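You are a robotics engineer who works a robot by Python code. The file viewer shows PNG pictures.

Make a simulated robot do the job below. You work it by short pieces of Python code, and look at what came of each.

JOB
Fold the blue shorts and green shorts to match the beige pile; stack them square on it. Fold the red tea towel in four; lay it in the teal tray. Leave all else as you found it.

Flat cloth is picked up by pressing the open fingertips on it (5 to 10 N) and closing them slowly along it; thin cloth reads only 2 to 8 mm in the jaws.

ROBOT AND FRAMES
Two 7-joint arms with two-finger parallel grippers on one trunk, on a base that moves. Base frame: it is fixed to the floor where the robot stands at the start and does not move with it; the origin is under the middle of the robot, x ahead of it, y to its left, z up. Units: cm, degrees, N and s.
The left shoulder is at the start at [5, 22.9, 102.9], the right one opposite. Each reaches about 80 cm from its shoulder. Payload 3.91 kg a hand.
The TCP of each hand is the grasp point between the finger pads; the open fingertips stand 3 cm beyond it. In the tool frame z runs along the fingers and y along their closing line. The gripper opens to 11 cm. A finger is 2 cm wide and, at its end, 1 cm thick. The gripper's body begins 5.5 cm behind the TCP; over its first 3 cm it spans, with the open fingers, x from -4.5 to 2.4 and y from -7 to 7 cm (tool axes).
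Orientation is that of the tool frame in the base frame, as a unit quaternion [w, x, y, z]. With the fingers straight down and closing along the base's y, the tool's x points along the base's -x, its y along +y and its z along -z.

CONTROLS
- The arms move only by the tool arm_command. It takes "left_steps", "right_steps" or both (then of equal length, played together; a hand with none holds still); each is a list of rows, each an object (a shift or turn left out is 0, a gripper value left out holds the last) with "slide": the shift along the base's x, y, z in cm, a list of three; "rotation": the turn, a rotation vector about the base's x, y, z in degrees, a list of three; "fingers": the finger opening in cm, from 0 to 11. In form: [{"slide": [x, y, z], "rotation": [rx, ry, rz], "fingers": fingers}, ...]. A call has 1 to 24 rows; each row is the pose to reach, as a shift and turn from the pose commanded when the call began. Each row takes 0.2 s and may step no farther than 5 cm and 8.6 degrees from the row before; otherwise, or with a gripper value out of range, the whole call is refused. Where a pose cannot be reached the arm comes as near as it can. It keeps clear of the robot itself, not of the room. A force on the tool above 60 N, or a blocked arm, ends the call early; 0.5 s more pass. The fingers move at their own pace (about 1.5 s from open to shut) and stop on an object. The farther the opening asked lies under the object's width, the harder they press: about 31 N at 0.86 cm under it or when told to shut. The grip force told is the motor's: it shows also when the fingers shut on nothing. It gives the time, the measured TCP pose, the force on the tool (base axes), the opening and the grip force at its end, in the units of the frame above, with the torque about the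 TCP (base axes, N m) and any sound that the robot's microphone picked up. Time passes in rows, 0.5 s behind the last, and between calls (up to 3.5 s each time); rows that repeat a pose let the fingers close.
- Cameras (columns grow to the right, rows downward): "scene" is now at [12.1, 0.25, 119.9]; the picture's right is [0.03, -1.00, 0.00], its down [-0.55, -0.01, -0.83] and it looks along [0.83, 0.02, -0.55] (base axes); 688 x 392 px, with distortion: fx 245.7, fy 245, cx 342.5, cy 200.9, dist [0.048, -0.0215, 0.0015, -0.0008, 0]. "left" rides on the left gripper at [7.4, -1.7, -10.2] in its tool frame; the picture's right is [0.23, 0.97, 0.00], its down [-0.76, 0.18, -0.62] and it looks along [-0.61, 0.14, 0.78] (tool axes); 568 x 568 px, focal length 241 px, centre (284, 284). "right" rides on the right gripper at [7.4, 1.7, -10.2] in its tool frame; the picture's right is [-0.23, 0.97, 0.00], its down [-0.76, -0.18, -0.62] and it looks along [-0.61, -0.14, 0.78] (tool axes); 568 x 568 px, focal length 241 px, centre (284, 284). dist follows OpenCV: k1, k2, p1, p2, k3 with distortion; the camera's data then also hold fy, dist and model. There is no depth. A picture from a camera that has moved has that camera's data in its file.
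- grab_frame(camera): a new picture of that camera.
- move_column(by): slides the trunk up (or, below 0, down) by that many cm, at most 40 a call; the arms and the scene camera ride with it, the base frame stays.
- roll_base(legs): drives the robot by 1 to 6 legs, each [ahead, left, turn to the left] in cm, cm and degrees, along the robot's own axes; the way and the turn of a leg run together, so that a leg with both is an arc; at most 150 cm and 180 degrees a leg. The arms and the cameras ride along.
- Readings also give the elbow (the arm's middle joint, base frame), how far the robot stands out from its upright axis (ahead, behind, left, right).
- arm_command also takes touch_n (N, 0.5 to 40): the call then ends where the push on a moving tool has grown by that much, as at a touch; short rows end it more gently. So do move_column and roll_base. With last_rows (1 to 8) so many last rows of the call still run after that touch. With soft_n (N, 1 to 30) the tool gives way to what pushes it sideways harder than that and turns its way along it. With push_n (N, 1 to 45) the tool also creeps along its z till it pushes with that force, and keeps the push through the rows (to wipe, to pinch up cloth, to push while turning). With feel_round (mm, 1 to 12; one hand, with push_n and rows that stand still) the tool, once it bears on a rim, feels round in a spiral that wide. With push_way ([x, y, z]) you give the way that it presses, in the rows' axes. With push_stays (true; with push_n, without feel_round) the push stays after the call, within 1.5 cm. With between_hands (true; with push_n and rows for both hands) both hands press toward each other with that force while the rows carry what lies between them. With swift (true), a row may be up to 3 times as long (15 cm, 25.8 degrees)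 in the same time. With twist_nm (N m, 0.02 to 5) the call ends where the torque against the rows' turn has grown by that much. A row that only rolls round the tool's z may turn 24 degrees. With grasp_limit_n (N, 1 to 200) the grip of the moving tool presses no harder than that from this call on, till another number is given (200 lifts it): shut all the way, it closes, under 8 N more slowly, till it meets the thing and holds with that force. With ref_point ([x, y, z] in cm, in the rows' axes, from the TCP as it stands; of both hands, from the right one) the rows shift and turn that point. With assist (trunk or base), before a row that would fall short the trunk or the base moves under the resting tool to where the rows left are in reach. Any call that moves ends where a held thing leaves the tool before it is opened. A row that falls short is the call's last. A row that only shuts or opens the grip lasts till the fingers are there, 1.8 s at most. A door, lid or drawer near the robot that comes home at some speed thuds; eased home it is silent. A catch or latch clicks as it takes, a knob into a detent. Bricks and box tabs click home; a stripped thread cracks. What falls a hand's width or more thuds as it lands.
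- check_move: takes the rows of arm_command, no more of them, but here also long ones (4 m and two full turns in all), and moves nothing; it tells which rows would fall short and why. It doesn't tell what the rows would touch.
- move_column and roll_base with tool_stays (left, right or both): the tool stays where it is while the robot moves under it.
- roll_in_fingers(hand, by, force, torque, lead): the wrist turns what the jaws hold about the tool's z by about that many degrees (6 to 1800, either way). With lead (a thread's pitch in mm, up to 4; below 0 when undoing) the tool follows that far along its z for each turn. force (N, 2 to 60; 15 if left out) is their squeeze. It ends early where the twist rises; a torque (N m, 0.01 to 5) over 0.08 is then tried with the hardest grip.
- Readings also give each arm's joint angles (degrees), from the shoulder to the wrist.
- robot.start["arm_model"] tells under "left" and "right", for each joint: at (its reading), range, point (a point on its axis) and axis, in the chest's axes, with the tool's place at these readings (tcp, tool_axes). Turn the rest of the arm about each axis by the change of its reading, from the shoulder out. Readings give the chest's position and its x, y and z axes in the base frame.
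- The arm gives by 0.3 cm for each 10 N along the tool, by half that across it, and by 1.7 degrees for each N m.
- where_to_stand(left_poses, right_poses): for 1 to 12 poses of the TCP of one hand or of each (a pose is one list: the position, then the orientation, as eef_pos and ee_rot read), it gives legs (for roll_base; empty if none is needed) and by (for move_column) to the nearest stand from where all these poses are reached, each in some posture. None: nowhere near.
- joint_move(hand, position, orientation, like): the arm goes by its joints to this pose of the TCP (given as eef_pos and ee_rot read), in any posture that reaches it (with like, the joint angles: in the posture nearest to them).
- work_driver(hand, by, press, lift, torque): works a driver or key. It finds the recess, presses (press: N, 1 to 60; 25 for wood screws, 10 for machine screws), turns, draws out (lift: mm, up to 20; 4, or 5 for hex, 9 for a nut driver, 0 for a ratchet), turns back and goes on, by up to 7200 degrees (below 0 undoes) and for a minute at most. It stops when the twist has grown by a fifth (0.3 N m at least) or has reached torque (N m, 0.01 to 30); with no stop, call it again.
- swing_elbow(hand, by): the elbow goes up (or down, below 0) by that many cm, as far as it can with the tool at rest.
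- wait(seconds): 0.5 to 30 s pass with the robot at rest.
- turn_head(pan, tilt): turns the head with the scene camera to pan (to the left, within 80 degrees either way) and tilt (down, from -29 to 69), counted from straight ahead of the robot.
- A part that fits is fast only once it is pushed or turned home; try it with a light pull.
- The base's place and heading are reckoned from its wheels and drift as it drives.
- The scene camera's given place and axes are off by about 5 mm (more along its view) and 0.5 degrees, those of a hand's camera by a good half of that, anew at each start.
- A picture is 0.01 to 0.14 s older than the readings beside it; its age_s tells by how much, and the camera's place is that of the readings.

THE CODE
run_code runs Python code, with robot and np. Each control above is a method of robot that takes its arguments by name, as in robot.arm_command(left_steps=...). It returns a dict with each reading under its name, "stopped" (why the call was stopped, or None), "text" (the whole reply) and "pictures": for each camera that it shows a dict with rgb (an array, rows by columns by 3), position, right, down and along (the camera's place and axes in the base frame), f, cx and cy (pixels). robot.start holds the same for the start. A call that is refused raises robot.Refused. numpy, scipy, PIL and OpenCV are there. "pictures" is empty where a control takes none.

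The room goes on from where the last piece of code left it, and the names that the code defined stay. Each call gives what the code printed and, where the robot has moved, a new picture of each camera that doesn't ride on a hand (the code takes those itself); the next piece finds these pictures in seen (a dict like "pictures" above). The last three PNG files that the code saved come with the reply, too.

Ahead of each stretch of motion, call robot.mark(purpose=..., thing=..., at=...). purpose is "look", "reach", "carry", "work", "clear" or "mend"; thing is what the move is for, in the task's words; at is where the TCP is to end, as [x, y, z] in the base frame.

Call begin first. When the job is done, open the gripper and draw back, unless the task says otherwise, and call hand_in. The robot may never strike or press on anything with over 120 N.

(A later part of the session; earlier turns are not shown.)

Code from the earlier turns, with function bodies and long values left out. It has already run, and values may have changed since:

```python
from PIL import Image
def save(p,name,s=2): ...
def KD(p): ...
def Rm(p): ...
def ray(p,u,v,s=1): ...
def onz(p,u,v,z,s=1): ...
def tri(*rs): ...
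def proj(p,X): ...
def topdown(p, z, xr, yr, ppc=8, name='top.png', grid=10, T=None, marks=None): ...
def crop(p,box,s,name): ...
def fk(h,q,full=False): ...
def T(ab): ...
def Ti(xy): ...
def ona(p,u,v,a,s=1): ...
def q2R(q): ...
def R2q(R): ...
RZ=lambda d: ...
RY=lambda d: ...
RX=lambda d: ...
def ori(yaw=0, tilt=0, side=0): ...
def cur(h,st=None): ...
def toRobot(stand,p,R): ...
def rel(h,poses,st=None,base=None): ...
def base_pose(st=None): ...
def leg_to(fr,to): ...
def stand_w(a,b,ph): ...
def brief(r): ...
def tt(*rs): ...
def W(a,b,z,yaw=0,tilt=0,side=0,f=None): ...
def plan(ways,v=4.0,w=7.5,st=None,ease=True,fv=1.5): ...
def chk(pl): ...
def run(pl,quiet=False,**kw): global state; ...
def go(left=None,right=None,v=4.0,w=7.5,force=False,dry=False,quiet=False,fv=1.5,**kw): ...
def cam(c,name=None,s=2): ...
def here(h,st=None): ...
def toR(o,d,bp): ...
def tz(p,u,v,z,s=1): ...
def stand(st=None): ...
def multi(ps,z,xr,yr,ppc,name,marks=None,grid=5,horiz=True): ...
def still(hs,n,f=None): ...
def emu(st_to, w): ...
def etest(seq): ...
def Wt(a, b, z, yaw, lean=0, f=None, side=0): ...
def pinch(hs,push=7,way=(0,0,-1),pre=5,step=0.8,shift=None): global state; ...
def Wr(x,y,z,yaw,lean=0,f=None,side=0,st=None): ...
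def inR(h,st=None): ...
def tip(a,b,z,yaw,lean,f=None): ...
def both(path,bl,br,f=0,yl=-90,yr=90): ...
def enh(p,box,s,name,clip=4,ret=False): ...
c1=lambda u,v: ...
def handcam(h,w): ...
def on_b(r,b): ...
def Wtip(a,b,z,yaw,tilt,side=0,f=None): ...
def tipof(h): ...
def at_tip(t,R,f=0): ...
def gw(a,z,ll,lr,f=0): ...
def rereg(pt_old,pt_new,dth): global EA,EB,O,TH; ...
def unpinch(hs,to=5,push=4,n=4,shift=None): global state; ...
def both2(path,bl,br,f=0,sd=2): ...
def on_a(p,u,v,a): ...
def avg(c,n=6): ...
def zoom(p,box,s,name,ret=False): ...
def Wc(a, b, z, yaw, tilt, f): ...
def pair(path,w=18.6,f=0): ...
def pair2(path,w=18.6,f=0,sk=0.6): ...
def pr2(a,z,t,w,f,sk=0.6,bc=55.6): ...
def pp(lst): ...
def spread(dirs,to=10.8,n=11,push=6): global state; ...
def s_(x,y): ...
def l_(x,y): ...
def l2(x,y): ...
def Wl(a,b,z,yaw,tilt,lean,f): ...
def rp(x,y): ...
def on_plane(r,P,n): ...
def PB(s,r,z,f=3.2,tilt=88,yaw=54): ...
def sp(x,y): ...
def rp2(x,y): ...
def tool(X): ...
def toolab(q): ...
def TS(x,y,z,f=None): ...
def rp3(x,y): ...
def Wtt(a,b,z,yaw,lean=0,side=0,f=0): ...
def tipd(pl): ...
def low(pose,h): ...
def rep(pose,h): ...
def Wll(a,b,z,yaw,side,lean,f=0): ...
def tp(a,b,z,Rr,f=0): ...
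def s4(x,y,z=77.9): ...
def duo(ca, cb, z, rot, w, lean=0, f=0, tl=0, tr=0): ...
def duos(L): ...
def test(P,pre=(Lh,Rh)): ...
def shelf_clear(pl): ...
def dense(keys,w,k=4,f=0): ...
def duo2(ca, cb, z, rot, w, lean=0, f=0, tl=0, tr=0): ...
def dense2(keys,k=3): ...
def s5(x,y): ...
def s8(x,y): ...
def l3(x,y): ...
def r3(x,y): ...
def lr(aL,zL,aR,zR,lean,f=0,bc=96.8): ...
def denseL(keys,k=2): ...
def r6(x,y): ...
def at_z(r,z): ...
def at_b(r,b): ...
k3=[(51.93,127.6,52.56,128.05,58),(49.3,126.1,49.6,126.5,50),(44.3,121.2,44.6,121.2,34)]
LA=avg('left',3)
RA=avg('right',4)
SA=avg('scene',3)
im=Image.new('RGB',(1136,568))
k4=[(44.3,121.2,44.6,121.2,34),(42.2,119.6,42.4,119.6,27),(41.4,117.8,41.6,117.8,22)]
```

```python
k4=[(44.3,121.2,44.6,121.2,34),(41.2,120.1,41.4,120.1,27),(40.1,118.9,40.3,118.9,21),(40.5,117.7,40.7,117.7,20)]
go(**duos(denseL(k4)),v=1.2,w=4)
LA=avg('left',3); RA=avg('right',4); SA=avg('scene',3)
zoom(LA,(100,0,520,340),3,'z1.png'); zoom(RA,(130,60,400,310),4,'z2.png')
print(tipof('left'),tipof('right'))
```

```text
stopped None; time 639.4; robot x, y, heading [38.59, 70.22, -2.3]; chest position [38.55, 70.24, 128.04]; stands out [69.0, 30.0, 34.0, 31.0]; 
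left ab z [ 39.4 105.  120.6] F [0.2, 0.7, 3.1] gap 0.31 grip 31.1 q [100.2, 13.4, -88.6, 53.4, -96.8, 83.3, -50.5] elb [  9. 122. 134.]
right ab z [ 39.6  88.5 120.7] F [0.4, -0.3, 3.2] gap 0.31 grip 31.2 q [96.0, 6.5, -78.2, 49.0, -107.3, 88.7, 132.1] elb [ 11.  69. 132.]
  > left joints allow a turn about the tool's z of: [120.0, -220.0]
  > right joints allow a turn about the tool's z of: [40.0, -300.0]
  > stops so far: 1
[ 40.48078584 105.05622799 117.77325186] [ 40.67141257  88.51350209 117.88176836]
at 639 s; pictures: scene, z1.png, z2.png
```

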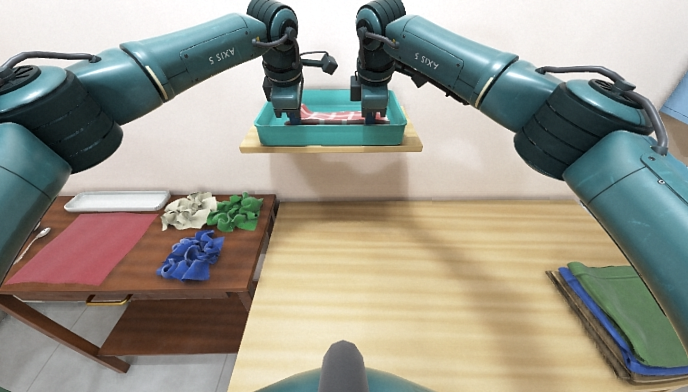

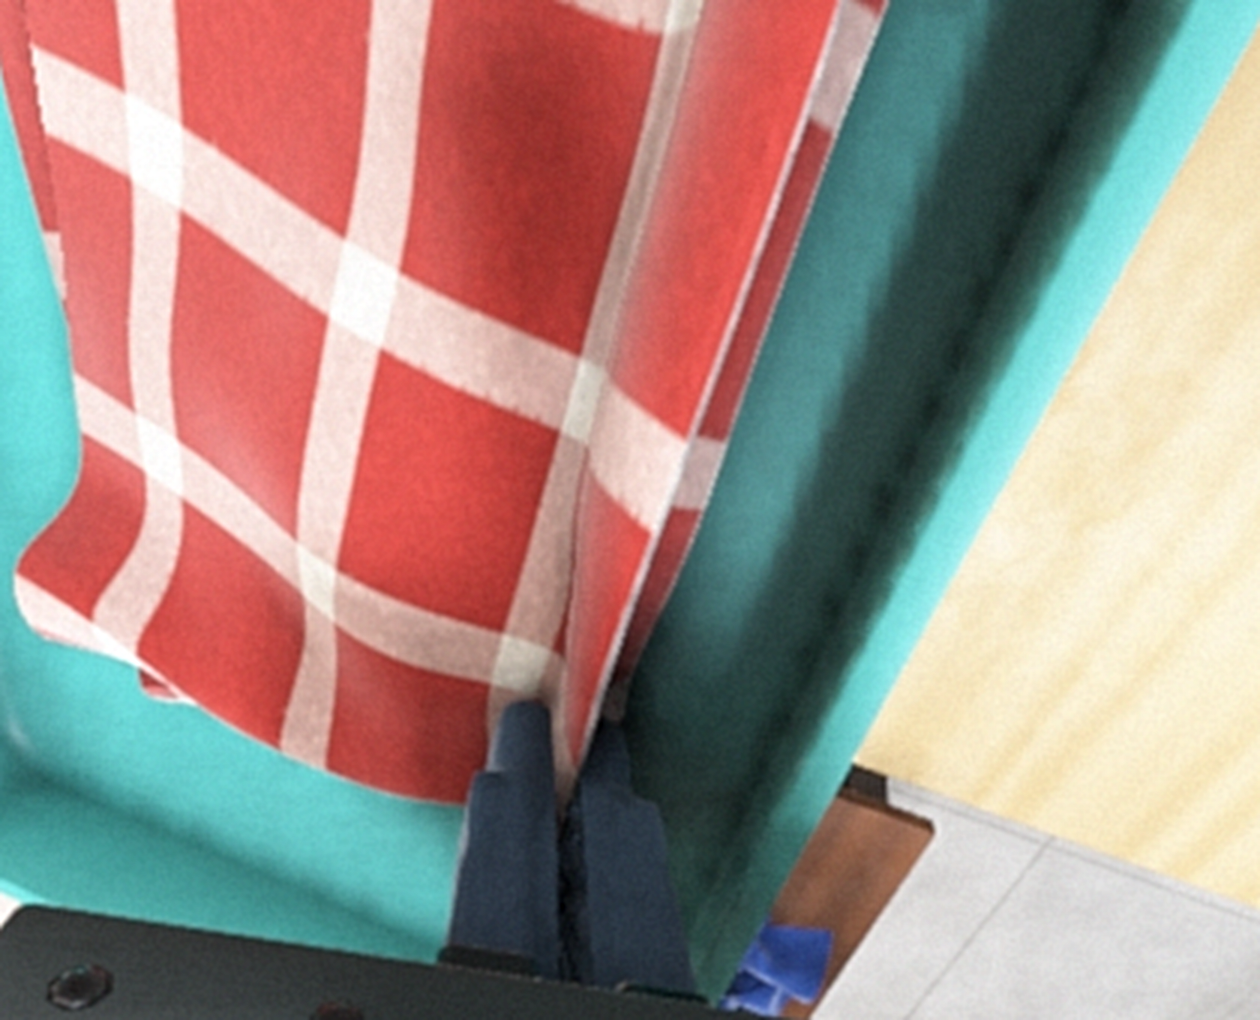

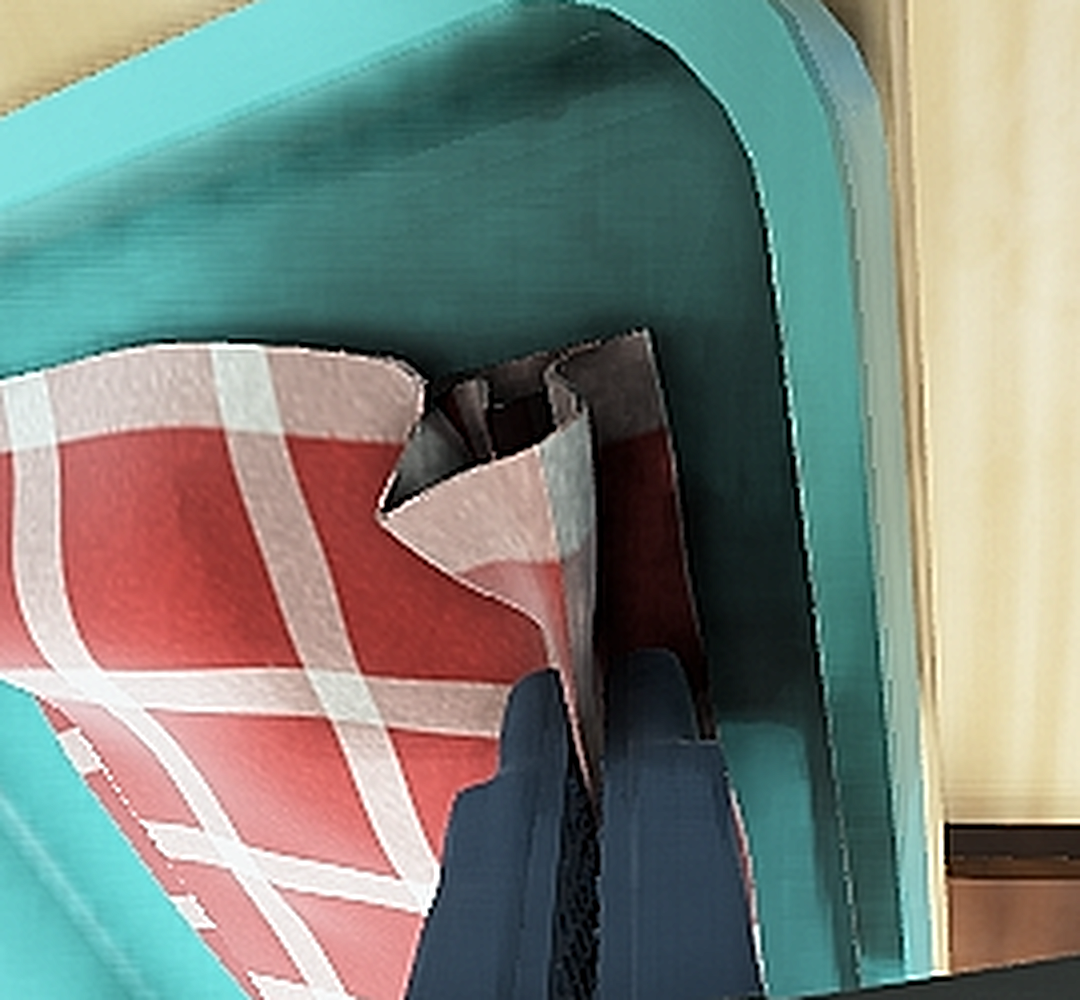

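```python
robot.mark(purpose='clear',thing='red tea towel',at=[*T([37,88.5]),130])
P=[lr(40.5,118.2,40.7,118.2,20,2.2),lr(39.9,120.5,40.1,120.5,20,2.2),lr(38.5,123,38.7,123,20,2.4),lr(38,127,38.2,127,22,2.6)]
go(**duos(P),v=[0.6,1.2,1.5,2.2],w=4,fv=0.7)
LA=avg('left',3); RA=avg('right',4); SA=avg('scene',3); zoom(SA,(240,70,440,165),6,'z3.png')
multi([LA],116,(32,64),(78,118),26,'z1.png',[],2); multi([RA],116,(32,64),(72,112),26,'z2.png',[],2)
```

```text
stopped None; time 641.9; robot x, y, heading [38.59, 70.22, -2.3]; chest position [38.61, 70.22, 128.03]; stands out [66.0, 30.0, 35.0, 32.0]; 
left ab z [ 36.9 105.1 129.7] F [0.1, 0.8, 1.2] gap 2.48 grip 0.1 q [108.8, 14.6, -85.7, 56.3, -94.3, 91.2, -49.2] elb [  7. 123. 138.]
right ab z [ 37.2  88.4 129.6] F [0.6, 0.0, 0.2] gap 2.48 grip 0.1 q [104.3, 7.4, -75.2, 51.6, -104.5, 96.2, 133.4] elb [ 10.  69. 136.]
  > left joints allow a turn about the tool's z of: [120.0, -220.0]
  > right joints allow a turn about the tool's z of: [40.0, -300.0]
  > stops so far: 1
at 642 s; pictures: scene, z3.png, z1.png, z2.png
```

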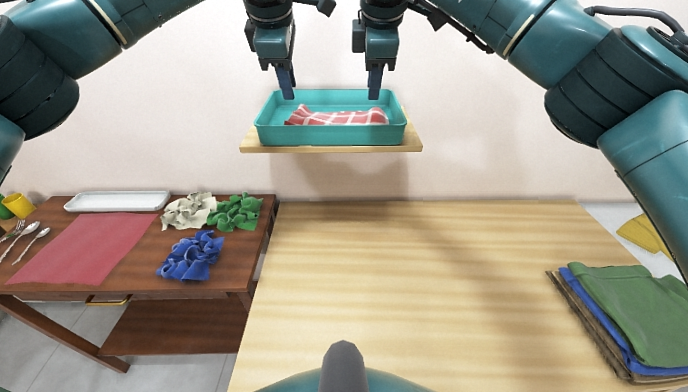

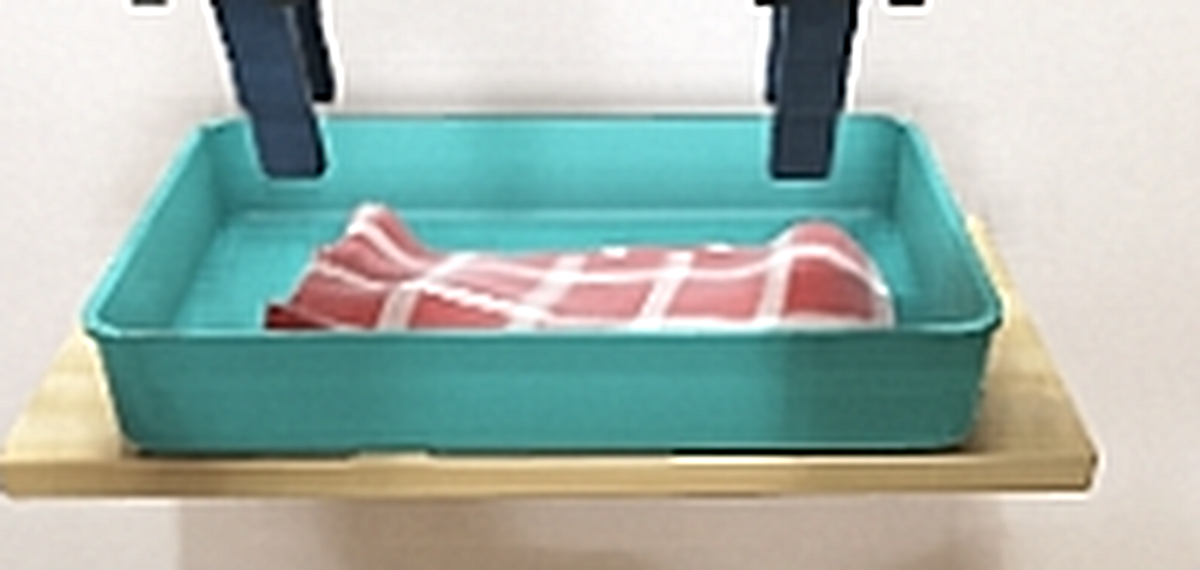

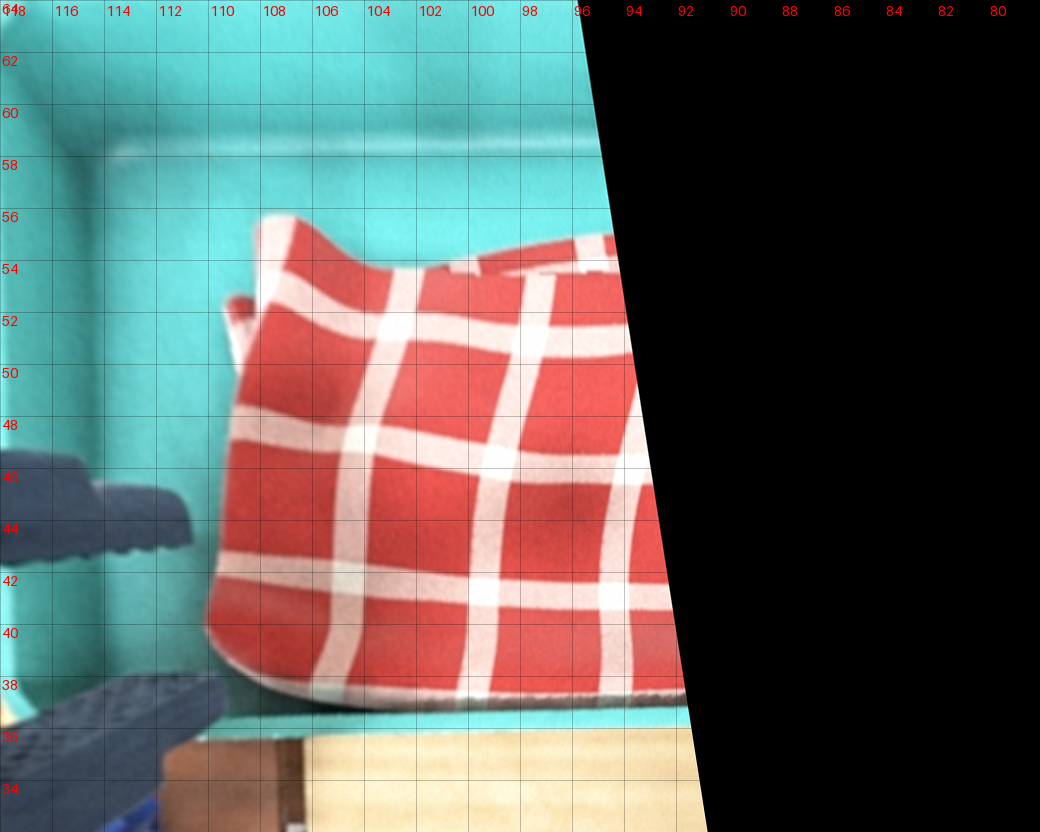

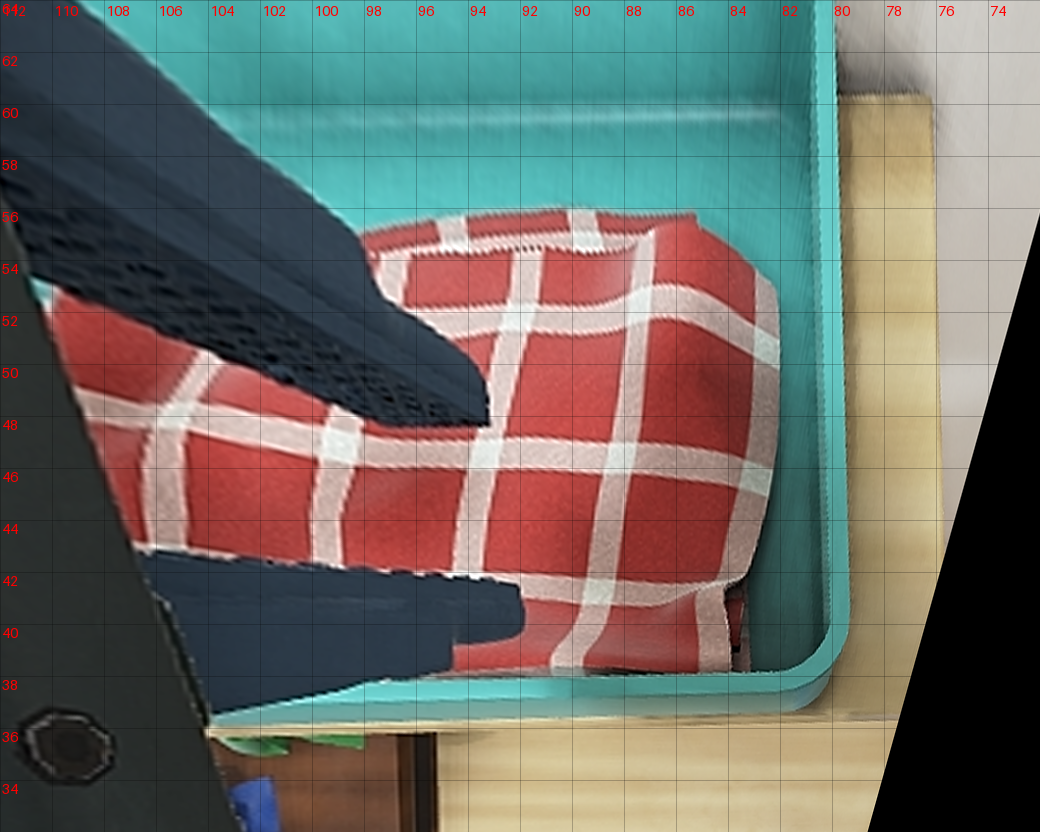

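```python
zoom(LA,(100,0,460,330),3.3,'z1.png'); zoom(RA,(130,40,400,320),4,'z2.png')
def s6(x,y): return ray(SA,240+(x+.5)/6-.5,70+(y+.5)/6-.5)
def ab(p,a,b,z):
    o=np.array(p['position'],float); x=np.r_[T([a,b]),z]; d=x-o; return o,d/np.linalg.norm(d)
print('left far corner',tt(s6(372,205),ab(LA,55.7,107.5,116)))
print('right hump',tt(s6(825,248),ab(RA,52.6,86.3,116)))
print('mid',tt(s6(680,272),ab(RA,51.8,92.0,116)),tt(s6(565,272),ab(LA,51,97.6,116)))
```

```text
left far corner (array([ 53.7, 106.5, 118.2]), [0.07, 0.07])
right hump (array([ 51.2,  85.9, 117.5]), [0.0, 0.0])
mid (array([ 52. ,  92.2, 115.9]), [0.16, 0.16]) (array([ 50.7,  97.6, 116.5]), [0.05, 0.05])
at 642 s; pictures: z1.png, z2.png
```

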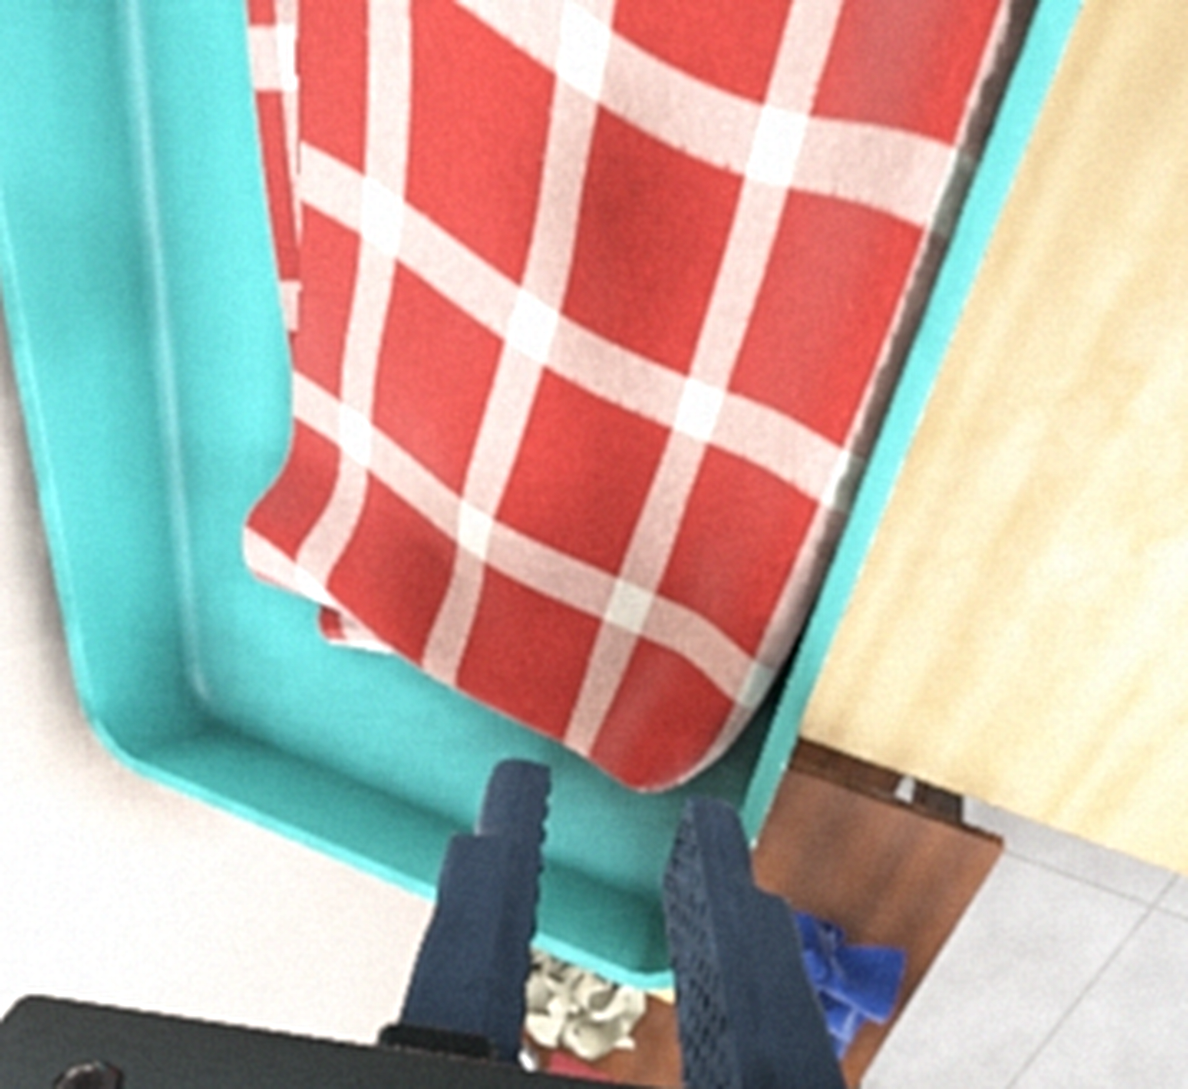

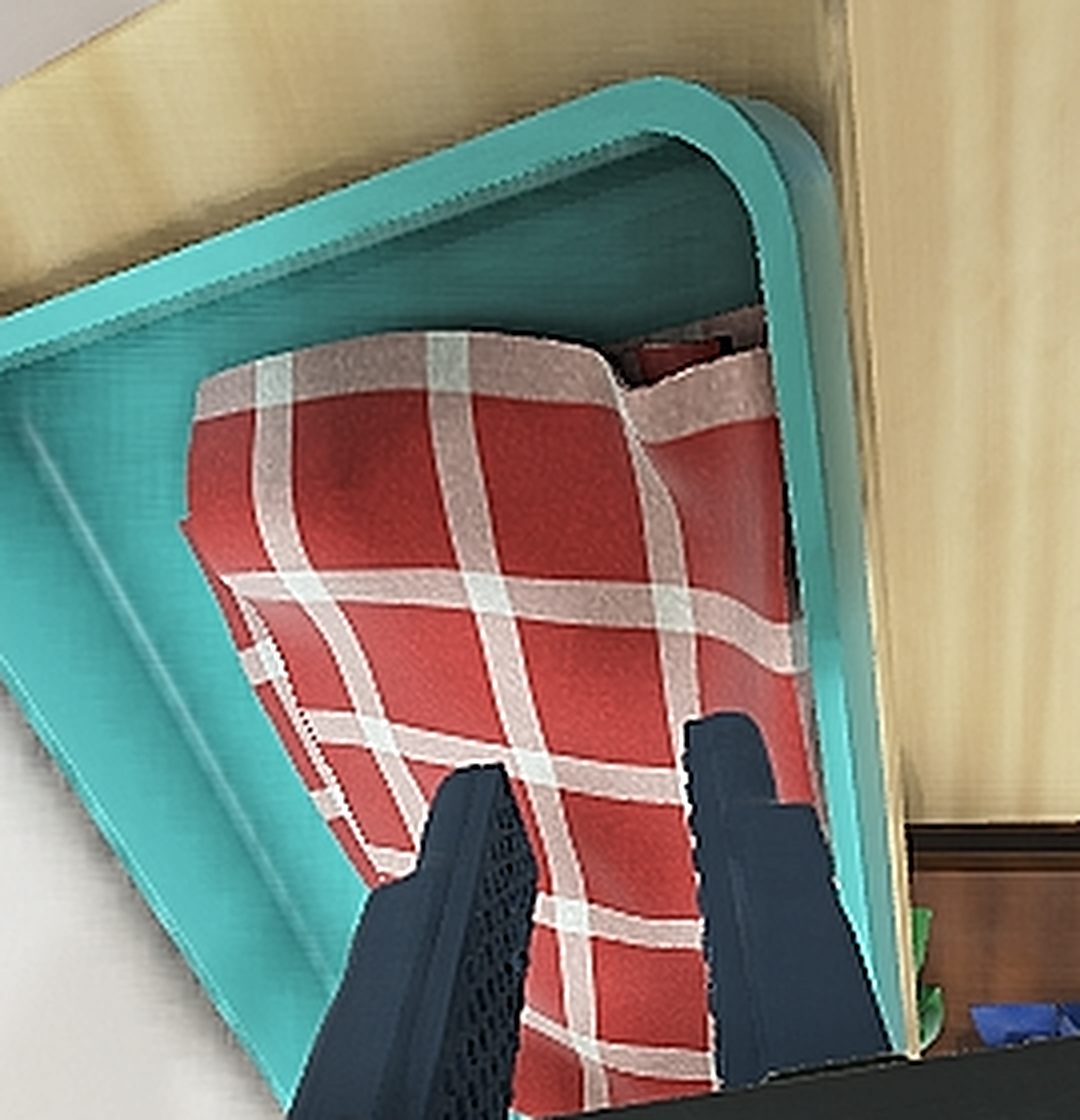

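```python
robot.mark(purpose='clear',thing='red tea towel',at=[*T([14,74]),126])
go(left=[Wtt(27,108,128,-75,26,0,5),Wtt(15,113,123,-50,32,0,7)],right=[Wtt(27,84,128,-65,26,0,5),Wtt(15,73,123,-25,32,0,7)],v=3.2,w=6)
SA=avg('scene',4); save(SA,'s0.png',2); zoom(SA,(230,70,440,165),6,'z1.png'); zoom(SA,(520,240,688,392),6,'z2.png')
```

```text
stopped None; time 644.8; robot x, y, heading [38.59, 70.22, -2.3]; chest position [38.6, 70.22, 128.08]; stands out [45.0, 30.0, 54.0, 55.0]; 
left ab z [ 13.4 113.  125.5] F [0.4, 0.5, 1.4] gap 6.91 grip 0.1 q [110.8, 56.5, -81.1, 132.7, -94.8, 93.1, 24.1] elb [ -5. 141. 135.]
right ab z [ 13.3  73.  125.6] F [0.5, 0.1, 0.5] gap 6.91 grip 0.0 q [105.1, 60.0, -73.3, 135.2, -95.0, 98.1, 99.9] elb [ -3.  45. 133.]
  > left joints allow a turn about the tool's z of: [190.0, -150.0]
  > right joints allow a turn about the tool's z of: [70.0, -270.0]
  > stops so far: 1
at 645 s; pictures: scene, s0.png, z1.png, z2.png
```

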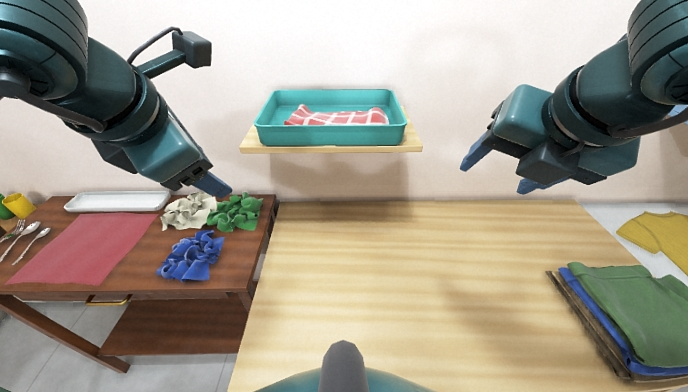

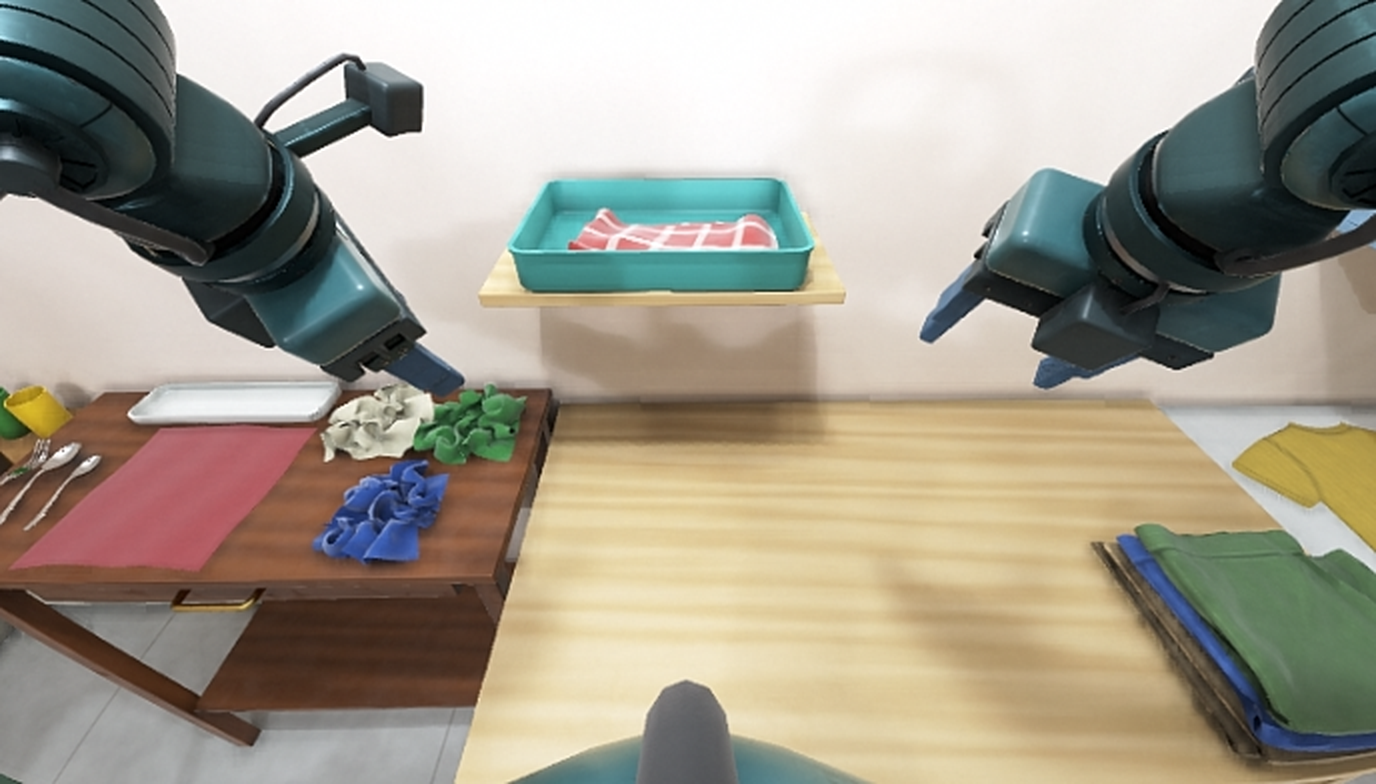

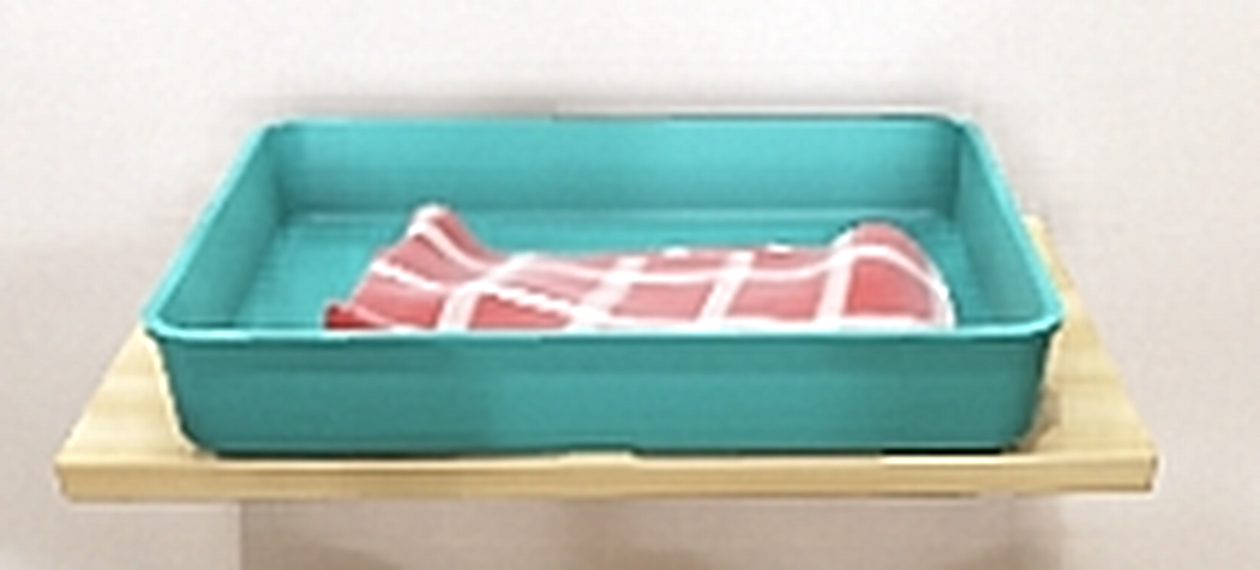

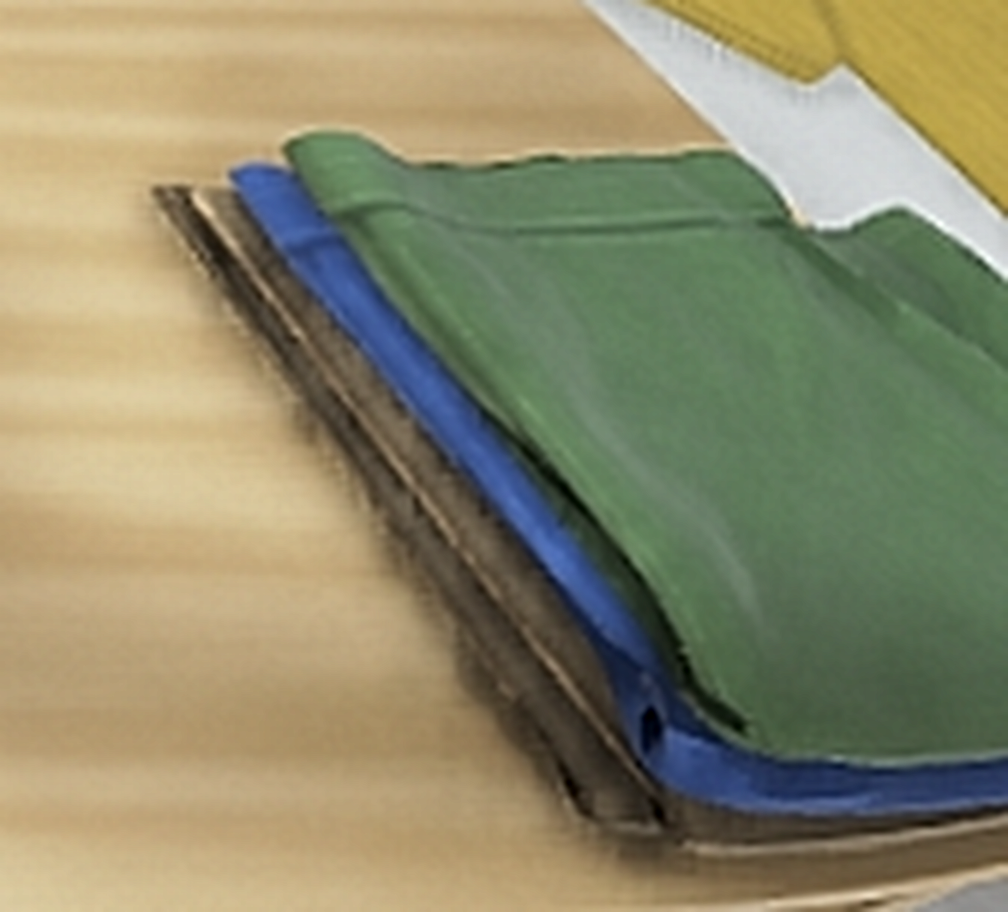

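Request:
hand_in()

```text
Handed in.
```

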